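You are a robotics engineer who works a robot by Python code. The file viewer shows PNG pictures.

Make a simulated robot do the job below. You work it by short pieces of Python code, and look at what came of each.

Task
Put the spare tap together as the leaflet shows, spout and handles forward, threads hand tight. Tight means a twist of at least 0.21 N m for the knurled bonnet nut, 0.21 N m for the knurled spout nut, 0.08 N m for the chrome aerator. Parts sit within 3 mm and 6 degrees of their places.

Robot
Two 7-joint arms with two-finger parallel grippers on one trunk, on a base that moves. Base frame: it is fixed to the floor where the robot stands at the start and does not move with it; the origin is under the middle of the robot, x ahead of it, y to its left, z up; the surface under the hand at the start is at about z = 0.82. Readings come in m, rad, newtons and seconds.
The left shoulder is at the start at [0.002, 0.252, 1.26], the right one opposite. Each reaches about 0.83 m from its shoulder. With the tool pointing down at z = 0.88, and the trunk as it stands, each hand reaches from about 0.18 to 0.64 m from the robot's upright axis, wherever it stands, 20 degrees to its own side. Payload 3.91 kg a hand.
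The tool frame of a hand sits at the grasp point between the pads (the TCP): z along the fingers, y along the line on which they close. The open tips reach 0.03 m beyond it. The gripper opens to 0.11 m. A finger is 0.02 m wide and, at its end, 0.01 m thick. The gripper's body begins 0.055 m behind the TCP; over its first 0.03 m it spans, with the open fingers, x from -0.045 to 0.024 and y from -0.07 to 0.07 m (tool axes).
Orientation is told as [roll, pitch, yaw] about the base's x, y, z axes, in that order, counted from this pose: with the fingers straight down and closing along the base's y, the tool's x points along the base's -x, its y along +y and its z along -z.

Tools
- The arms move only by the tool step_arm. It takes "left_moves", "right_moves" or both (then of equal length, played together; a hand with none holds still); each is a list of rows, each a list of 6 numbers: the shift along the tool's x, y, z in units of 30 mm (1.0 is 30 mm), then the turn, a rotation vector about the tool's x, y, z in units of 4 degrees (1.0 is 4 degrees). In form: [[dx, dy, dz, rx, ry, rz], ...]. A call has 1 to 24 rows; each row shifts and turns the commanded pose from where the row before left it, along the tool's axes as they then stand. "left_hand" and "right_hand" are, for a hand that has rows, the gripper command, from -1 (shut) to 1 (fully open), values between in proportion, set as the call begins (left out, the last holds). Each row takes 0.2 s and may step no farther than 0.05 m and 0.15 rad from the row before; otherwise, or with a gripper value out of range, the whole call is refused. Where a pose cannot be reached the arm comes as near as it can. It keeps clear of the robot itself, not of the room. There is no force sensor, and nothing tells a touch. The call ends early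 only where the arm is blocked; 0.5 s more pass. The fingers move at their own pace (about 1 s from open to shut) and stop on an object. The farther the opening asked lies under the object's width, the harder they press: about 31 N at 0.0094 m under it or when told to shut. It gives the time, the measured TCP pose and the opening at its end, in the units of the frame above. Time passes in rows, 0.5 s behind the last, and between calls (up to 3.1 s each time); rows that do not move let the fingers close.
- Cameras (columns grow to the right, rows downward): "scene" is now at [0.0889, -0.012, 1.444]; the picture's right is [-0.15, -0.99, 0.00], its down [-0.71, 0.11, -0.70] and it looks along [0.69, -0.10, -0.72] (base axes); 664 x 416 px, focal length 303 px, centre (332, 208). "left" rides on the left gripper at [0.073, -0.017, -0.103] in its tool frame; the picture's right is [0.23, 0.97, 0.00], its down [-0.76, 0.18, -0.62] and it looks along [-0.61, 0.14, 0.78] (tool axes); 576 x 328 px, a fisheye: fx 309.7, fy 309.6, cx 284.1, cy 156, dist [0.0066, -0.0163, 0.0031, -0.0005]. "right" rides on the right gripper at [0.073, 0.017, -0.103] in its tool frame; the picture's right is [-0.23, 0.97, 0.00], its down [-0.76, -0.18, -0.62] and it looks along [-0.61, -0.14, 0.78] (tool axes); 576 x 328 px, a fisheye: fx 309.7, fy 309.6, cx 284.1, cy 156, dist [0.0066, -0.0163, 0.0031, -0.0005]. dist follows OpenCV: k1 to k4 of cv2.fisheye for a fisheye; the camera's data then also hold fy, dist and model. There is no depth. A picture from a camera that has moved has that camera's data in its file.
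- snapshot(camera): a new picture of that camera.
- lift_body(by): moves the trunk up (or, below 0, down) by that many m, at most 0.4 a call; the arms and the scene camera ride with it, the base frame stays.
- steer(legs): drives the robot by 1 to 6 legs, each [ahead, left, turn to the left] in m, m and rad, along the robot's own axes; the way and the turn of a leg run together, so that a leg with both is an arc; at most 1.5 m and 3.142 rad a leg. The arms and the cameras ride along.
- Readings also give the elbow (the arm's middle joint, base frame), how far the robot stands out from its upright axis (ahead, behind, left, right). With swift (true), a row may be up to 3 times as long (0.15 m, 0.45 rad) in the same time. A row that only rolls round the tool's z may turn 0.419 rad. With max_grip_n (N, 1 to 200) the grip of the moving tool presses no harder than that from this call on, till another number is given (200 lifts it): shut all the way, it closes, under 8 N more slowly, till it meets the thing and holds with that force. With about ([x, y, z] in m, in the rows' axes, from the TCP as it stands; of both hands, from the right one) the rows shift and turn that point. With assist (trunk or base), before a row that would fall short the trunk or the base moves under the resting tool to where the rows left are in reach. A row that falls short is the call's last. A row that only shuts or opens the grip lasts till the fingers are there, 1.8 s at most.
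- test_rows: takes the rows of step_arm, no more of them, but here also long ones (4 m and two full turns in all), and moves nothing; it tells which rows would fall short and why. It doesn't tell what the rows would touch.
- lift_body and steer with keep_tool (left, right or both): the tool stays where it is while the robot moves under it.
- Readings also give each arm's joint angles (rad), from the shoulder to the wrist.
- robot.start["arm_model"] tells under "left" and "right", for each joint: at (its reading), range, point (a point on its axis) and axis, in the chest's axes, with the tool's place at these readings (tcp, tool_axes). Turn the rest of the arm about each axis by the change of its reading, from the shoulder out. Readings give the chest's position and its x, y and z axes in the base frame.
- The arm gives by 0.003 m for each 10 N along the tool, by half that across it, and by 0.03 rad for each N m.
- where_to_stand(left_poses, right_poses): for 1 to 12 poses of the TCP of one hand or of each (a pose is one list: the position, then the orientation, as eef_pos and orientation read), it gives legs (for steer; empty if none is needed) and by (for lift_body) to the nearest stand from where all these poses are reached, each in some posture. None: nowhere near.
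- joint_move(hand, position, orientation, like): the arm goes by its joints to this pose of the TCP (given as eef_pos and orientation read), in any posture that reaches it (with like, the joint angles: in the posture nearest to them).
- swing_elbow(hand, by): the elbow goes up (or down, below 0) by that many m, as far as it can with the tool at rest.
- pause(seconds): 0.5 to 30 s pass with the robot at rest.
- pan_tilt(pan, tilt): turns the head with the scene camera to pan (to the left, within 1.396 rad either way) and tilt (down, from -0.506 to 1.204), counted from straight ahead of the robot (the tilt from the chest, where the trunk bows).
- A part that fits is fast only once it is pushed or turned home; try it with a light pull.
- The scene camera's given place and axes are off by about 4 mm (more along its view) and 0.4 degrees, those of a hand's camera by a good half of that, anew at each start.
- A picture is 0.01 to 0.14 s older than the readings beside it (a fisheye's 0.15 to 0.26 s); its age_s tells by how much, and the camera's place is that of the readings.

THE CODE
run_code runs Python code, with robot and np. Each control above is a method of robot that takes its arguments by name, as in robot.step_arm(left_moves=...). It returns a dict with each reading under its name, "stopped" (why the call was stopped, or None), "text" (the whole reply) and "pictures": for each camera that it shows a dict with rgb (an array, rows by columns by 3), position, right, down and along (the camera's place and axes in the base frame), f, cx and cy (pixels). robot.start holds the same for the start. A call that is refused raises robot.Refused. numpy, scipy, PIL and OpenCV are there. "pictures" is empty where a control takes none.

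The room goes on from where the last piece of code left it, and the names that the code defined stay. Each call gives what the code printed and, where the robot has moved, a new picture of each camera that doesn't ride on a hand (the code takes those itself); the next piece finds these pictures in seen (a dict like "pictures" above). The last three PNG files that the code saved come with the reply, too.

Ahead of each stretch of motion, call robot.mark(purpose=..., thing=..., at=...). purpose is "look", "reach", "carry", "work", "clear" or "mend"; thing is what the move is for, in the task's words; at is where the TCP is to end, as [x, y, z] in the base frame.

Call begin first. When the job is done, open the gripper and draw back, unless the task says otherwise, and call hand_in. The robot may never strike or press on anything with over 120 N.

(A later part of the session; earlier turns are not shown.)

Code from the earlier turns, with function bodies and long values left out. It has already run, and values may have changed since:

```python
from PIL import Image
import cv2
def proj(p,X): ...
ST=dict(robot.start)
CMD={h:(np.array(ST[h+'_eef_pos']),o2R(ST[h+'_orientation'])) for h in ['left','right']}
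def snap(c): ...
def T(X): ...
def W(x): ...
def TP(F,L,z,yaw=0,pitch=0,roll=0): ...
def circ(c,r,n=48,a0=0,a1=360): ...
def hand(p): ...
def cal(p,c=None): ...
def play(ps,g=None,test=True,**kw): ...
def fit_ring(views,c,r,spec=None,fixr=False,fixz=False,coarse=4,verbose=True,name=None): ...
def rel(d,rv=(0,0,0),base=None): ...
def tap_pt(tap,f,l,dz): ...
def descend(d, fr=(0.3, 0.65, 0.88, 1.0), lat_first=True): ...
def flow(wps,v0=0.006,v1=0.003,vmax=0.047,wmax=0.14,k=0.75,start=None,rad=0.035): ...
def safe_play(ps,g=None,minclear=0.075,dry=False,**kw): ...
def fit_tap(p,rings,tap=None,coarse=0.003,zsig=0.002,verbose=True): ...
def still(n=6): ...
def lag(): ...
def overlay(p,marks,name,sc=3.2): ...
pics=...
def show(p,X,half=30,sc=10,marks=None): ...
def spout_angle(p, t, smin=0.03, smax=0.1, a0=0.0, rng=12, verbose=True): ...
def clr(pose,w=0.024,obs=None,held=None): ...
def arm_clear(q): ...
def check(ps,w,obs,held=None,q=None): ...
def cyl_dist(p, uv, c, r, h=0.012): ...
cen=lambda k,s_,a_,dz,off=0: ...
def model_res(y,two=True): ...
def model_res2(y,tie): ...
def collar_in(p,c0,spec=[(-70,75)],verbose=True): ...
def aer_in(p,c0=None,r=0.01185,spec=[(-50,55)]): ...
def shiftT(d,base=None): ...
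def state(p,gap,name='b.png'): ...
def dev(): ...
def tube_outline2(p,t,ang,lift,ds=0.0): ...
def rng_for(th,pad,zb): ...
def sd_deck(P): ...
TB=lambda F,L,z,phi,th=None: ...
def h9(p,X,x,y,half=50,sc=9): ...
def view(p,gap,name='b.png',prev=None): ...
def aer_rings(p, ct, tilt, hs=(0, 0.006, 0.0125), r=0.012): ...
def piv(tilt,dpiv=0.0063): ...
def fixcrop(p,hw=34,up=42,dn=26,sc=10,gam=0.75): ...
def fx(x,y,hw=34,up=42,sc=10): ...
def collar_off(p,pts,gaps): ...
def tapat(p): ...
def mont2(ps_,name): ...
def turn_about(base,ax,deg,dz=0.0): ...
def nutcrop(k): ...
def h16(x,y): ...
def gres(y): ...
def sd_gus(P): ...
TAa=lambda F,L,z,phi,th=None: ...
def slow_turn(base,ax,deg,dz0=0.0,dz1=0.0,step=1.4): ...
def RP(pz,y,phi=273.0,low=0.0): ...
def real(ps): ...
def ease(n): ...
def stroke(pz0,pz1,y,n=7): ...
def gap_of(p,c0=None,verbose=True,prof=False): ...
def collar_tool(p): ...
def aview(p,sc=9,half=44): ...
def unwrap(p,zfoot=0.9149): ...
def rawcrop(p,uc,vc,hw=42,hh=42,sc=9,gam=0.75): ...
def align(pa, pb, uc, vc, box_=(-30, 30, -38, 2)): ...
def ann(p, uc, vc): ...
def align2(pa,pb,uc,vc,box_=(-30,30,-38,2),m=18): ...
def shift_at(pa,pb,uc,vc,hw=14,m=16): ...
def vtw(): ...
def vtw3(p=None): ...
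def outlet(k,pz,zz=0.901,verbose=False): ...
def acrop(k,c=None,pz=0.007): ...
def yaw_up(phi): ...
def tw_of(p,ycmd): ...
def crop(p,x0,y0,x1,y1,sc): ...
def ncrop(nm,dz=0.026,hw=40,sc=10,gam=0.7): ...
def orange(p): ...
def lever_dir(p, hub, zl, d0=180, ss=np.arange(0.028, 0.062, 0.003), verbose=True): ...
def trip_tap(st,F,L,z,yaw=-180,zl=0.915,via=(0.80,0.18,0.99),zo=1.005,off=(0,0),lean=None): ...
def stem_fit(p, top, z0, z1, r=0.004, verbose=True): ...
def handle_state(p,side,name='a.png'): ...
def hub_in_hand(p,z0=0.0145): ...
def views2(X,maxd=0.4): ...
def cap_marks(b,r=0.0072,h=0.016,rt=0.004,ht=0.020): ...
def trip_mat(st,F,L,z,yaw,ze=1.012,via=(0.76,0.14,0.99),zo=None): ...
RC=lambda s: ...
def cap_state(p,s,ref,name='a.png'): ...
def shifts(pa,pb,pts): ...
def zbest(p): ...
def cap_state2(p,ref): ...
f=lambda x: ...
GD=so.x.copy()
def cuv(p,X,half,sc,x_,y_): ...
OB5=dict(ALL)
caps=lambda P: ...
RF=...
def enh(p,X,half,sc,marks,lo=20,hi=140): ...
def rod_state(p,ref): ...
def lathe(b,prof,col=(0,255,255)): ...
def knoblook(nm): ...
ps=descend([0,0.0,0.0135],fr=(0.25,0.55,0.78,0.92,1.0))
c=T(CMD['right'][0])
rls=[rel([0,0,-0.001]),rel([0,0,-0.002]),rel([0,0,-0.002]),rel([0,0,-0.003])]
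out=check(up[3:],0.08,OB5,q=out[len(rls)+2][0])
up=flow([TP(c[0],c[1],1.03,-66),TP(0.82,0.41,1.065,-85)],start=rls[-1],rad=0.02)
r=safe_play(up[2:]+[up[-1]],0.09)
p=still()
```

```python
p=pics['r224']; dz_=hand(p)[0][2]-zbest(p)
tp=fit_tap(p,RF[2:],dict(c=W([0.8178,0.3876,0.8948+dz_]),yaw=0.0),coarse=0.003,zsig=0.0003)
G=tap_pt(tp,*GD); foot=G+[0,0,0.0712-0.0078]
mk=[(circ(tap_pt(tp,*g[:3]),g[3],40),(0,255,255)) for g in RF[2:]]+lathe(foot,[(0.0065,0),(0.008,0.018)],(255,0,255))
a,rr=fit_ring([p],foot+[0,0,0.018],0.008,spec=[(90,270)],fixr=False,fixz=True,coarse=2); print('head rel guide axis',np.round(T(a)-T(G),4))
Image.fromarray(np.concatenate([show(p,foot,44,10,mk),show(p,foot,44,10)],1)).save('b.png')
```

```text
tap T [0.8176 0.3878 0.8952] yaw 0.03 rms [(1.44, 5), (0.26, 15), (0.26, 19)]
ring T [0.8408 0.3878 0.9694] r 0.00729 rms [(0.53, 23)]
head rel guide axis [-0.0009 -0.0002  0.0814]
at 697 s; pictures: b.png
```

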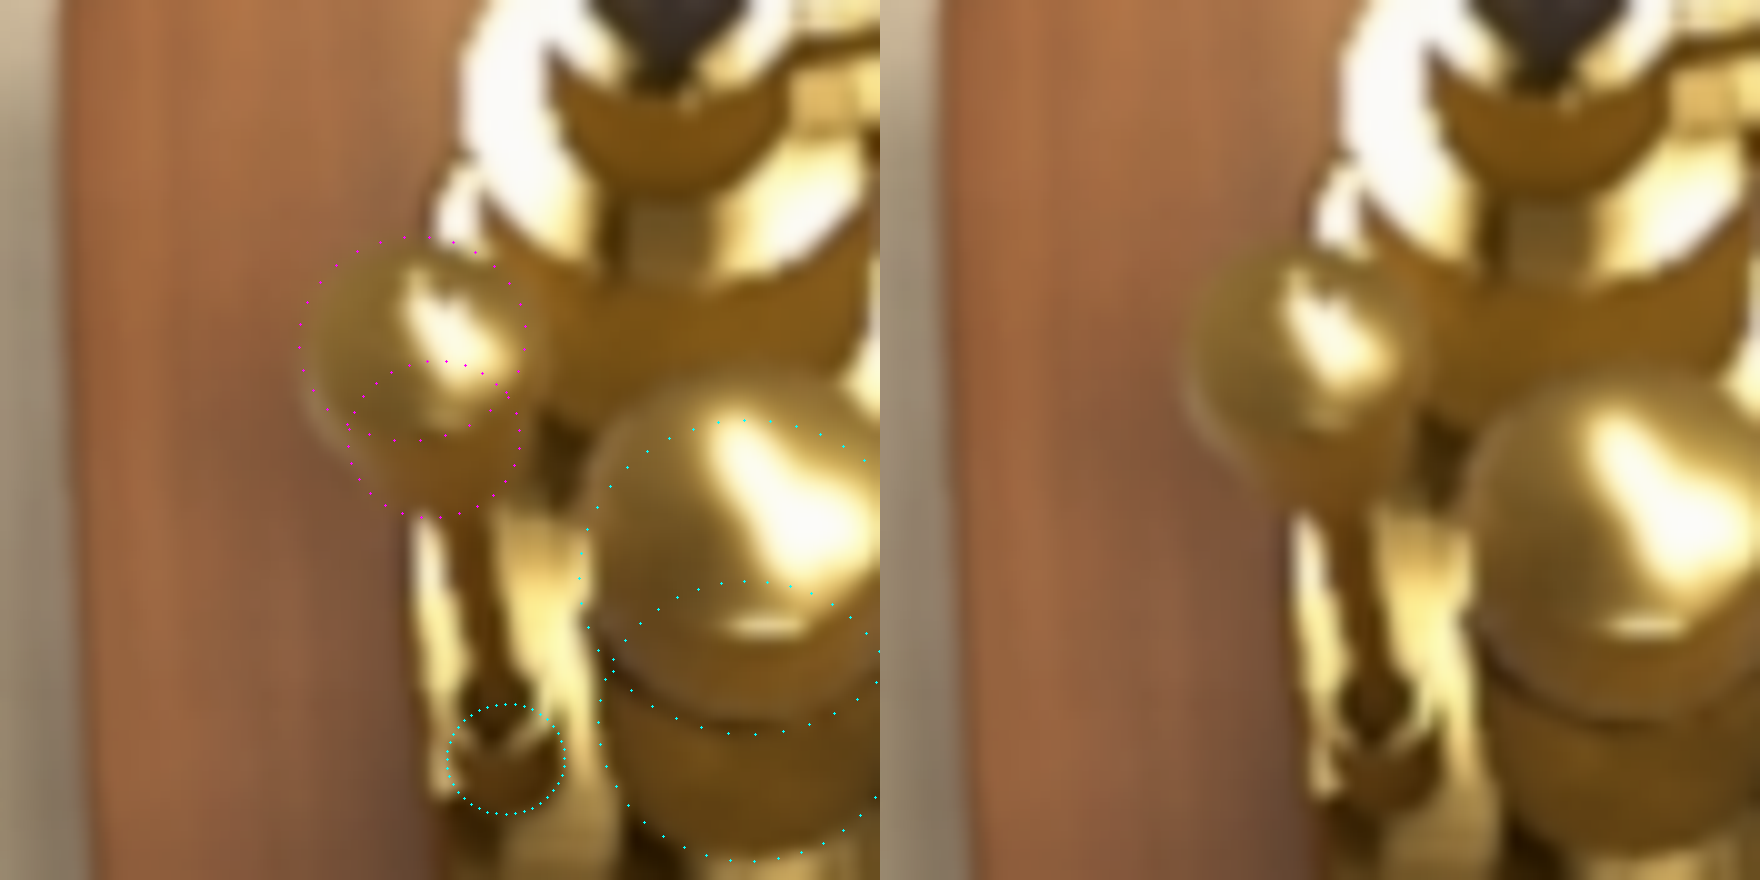

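```python
p=pics['r224']
print(spout_angle(p,tp))
for l in (0.051,-0.051):
    hub=tap_pt(tp,0,l,0.0)
    for zl in (0.922,0.926):
        try: print(l,zl,lever_dir(p,hub,zl+dz_))
        except Exception as e: print(l,zl,'n/a',e)
print([k for k in pics if not k.startswith('r')][:60])
import os; print([f for f in os.listdir('.') if f.endswith('.png')][:80])
```

```text
spout angle -1.0 sides [-1.  -0.6]
-1.000000000000039
lever angles [2.8 2.7 6.  6.4 4.6 6.1 5.6 2.5 1.4 1.4 1.4 1.1] r [10.3 10.8 13.3 14.8 14.3 15.5 15.5 13.5 11.5 10.8 10.1  8.2]
0.051 0.922 2.7385139809531536
lever angles [1.2 1.6 5.2 4.1 4.2 5.7 5.3 0.4 0.7 0.6 0.6 0.3] r [10.2 10.8 13.6 14.1 14.4 15.8 15.8 12.5 11.1 10.4  9.6  5.8]
0.051 0.926 1.399716825902198
lever angles [-12.1 -10.9  -9.8  -8.9  -8.3  -7.4  -6.7  -5.9  -5.7   0.2   0.1   0. ] r [14.9 14.9 15.  15.  15.  15.2 15.4 15.7 15.6 10.6 10.   7.9]
-0.051 0.922 -7.03582043203537
lever angles [-14.6 -13.2 -11.8 -10.9 -10.   -9.1  -8.2  -7.4  -2.8  -2.3  -2.4  -2.2] r [13.8 13.8 14.  13.9 14.  14.1 14.4 14.6 11.  10.3  9.6  6. ]
-0.051 0.926 -8.623747143051727
[]
['l1.png', 'r1.png', 'a.png', 'c.png', 's.png', 'scene.png', 's1.png', 'd.png', 'left.png', 'b.png', 'right.png']
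at 697 s; pictures: none, as the robot has not moved
```

```python
ps=flow([TP(0.80,0.12,1.05,-80),TP(0.66,-0.04,1.05,-70)],rad=0.05)
out=check(ps,0.11,OB5)
C=[clr(x,0.11,OB5,None) for x in ps]
assert min(min(c_.values()) for c_ in C)>0.04 and min(arm_clear(q)[0] for q,e in out)>0.05
robot.mark(purpose='clear',thing='assembled tap',at=[float(v) for v in ps[-1][0]])
r=safe_play(ps,0.11); print(r['stopped'])
p=still(); pics['r225']=p
overlay(p,[],'a.png',sc=2.4)
s=snap('scene'); Image.fromarray(s['rgb']).resize((1660,1040),Image.BICUBIC).save('s.png')
```

```text
end q [ 0.97  2.46 -1.53  2.15 -1.3   0.93 -1.34] elb [ 0.435 -0.153  1.418] min clear 0.143 at row 0 max j2 2.46 min margin [1.74 0.11 1.04 0.36 0.92 0.17 1.66] err 0.0
{'card': (0.0836, 4), 'tube': (0.0946, 1), 'tap': (0.1025, 3), 'walls': (0.0703, 0), 'parts': (0.172, 11), 'caps': (0.0793, 4)}
arm: card 0.092 lowest 1.125 wall 0.173 max dq [0.1  0.17 0.13 0.11 0.11 0.15 0.11]
end q [ 0.97  2.46 -1.53  2.15 -1.3   0.93 -1.34] elb [ 0.435 -0.153  1.418] min clear 0.143 at row 0 max j2 2.46 min margin [1.74 0.11 1.04 0.36 0.92 0.17 1.66] err 0.0
rows 15
t 700.4 T [ 0.6602 -0.041   1.0501] w 0.1097 q [ 0.98  2.46 -1.53  2.15 -1.3   0.93 -1.34] elbT [ 0.43  -0.154  1.417]
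None
at 701 s; pictures: scene, a.png, s.png
```

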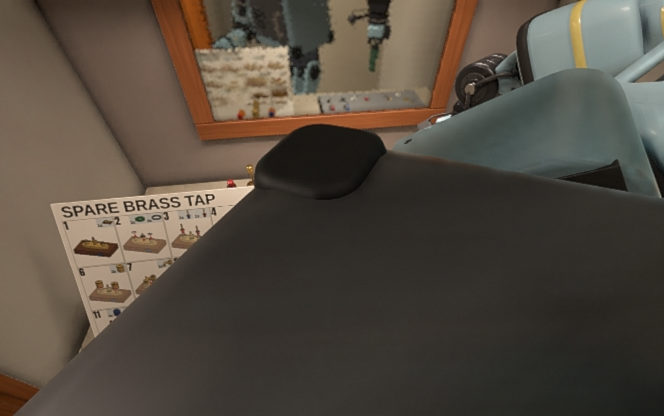

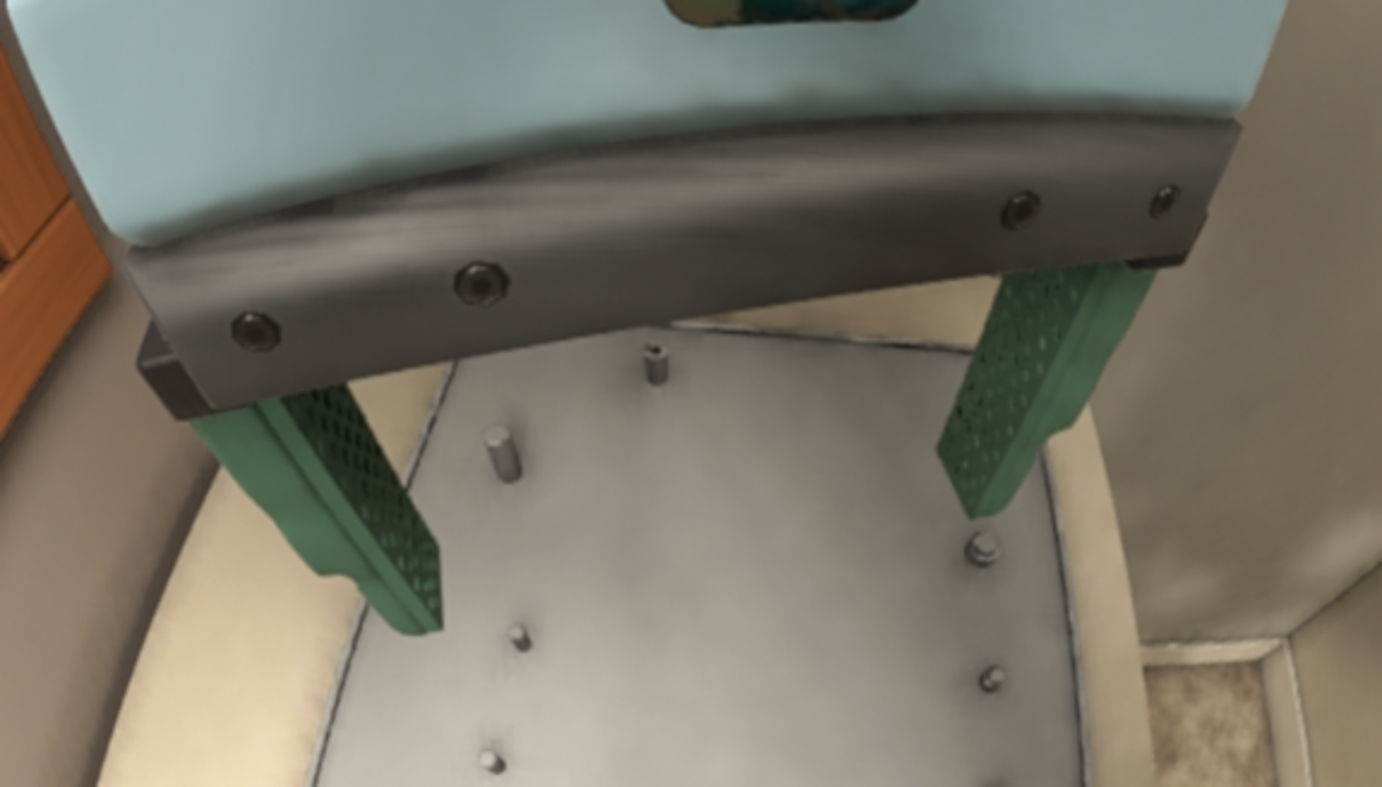

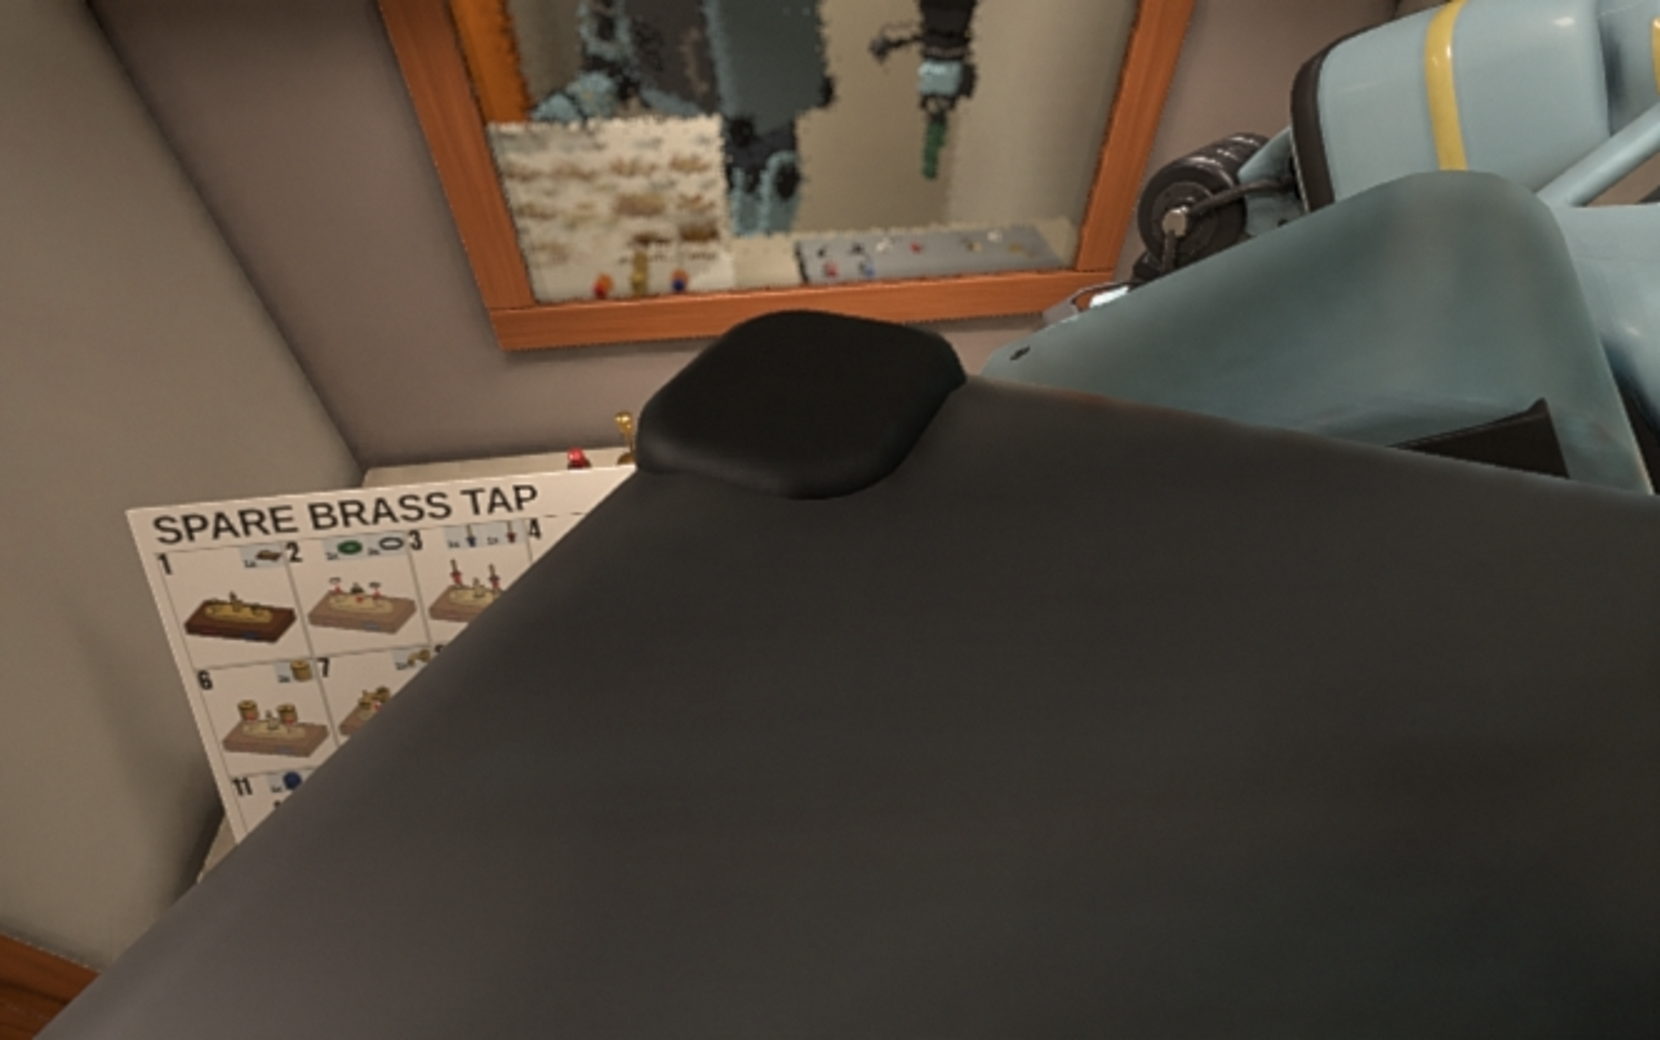

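```python
print({k:(np.round(v,3) if not isinstance(v,(str,dict,type(None))) else v) for k,v in ST.items() if k.startswith('left') and 'joint' not in k})
print('left T',T(ST['left_eef_pos']))
l=snap('left'); Image.fromarray(l['rgb'][::-1,::-1]).resize((1152,656),Image.BICUBIC).save('c.png')
# top-down map of the mat from the recent direct pictures
Fs=np.arange(0.86,0.46,-0.001); Ls=np.arange(0.26,-0.36,-0.001); Xg=np.array([[W([f,l_,0.832]) for l_ in Ls] for f in Fs]); outs=[]
for nm in ('r216','r225','r207','r203'):
    if nm not in pics: continue
    q_=cal(pics[nm]); uv=proj(q_,Xg.reshape(-1,3)).reshape(len(Fs),len(Ls),2).astype(np.float32)
    outs.append(cv2.remap(pics[nm]['rgb'],uv[...,0],uv[...,1],cv2.INTER_LINEAR))
outs+=[np.zeros_like(outs[0])]*(4-len(outs))
Image.fromarray(np.concatenate([np.concatenate(outs[:2],1),np.concatenate(outs[2:],1)],0)).save('b.png')
```

```text
{'left_eef_pos': array([0.365, 0.458, 0.754]), 'left_orientation': array([-0.602,  0.219,  1.103]), 'left_width': np.float64(0.11), 'left_elbow': array([-0.018,  0.483,  0.935])}
left T [0.2637 0.5225 0.7536]
at 701 s; pictures: c.png, b.png
```

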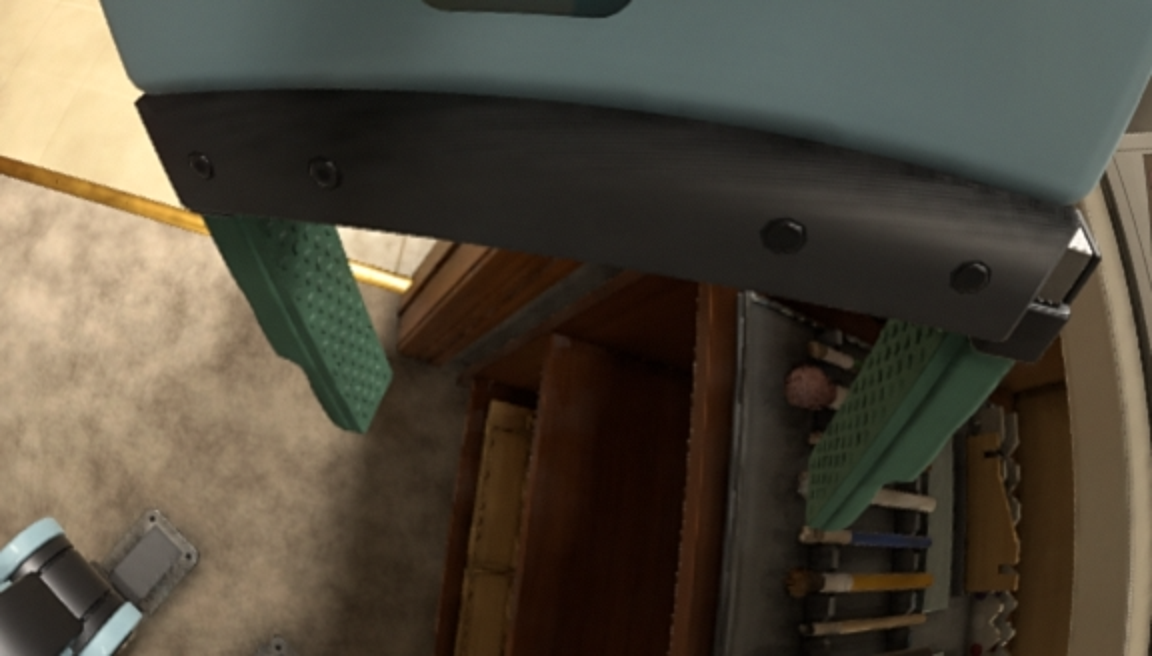

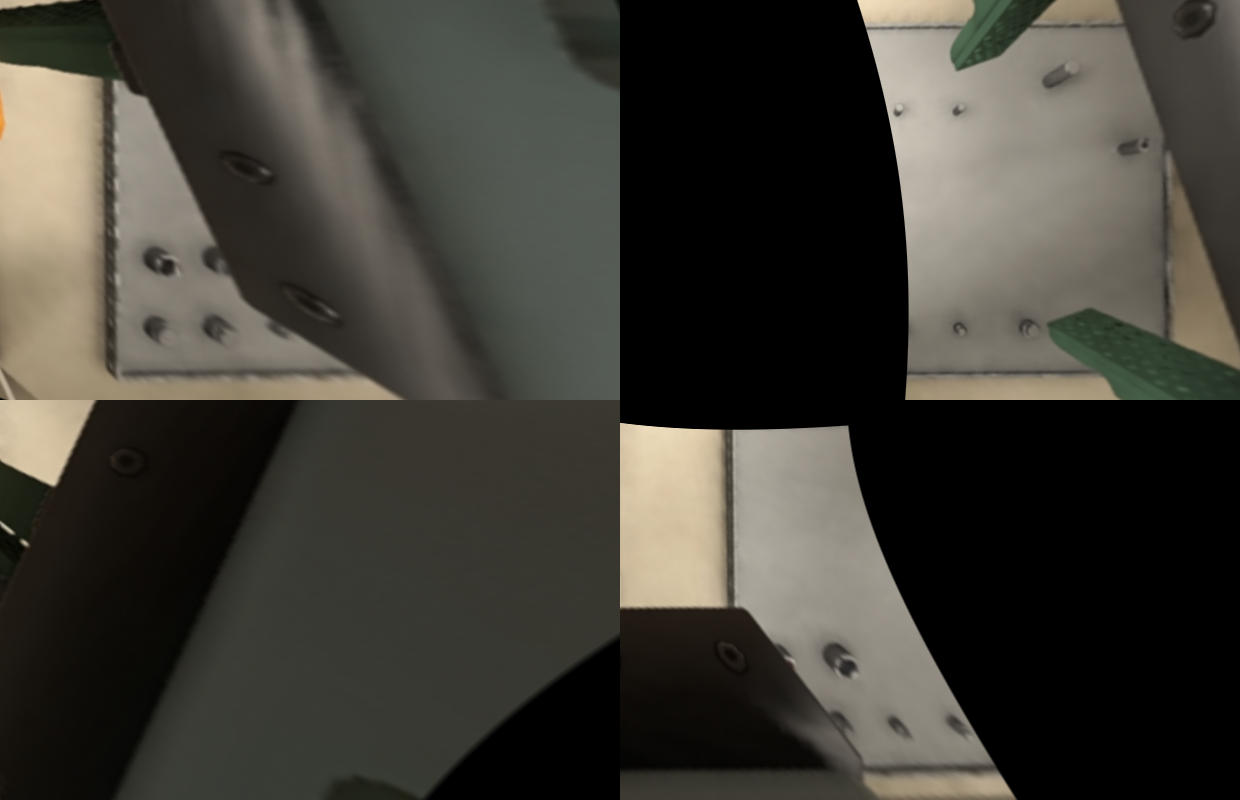

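Request:
hand_in()

```text
Handed in.
```

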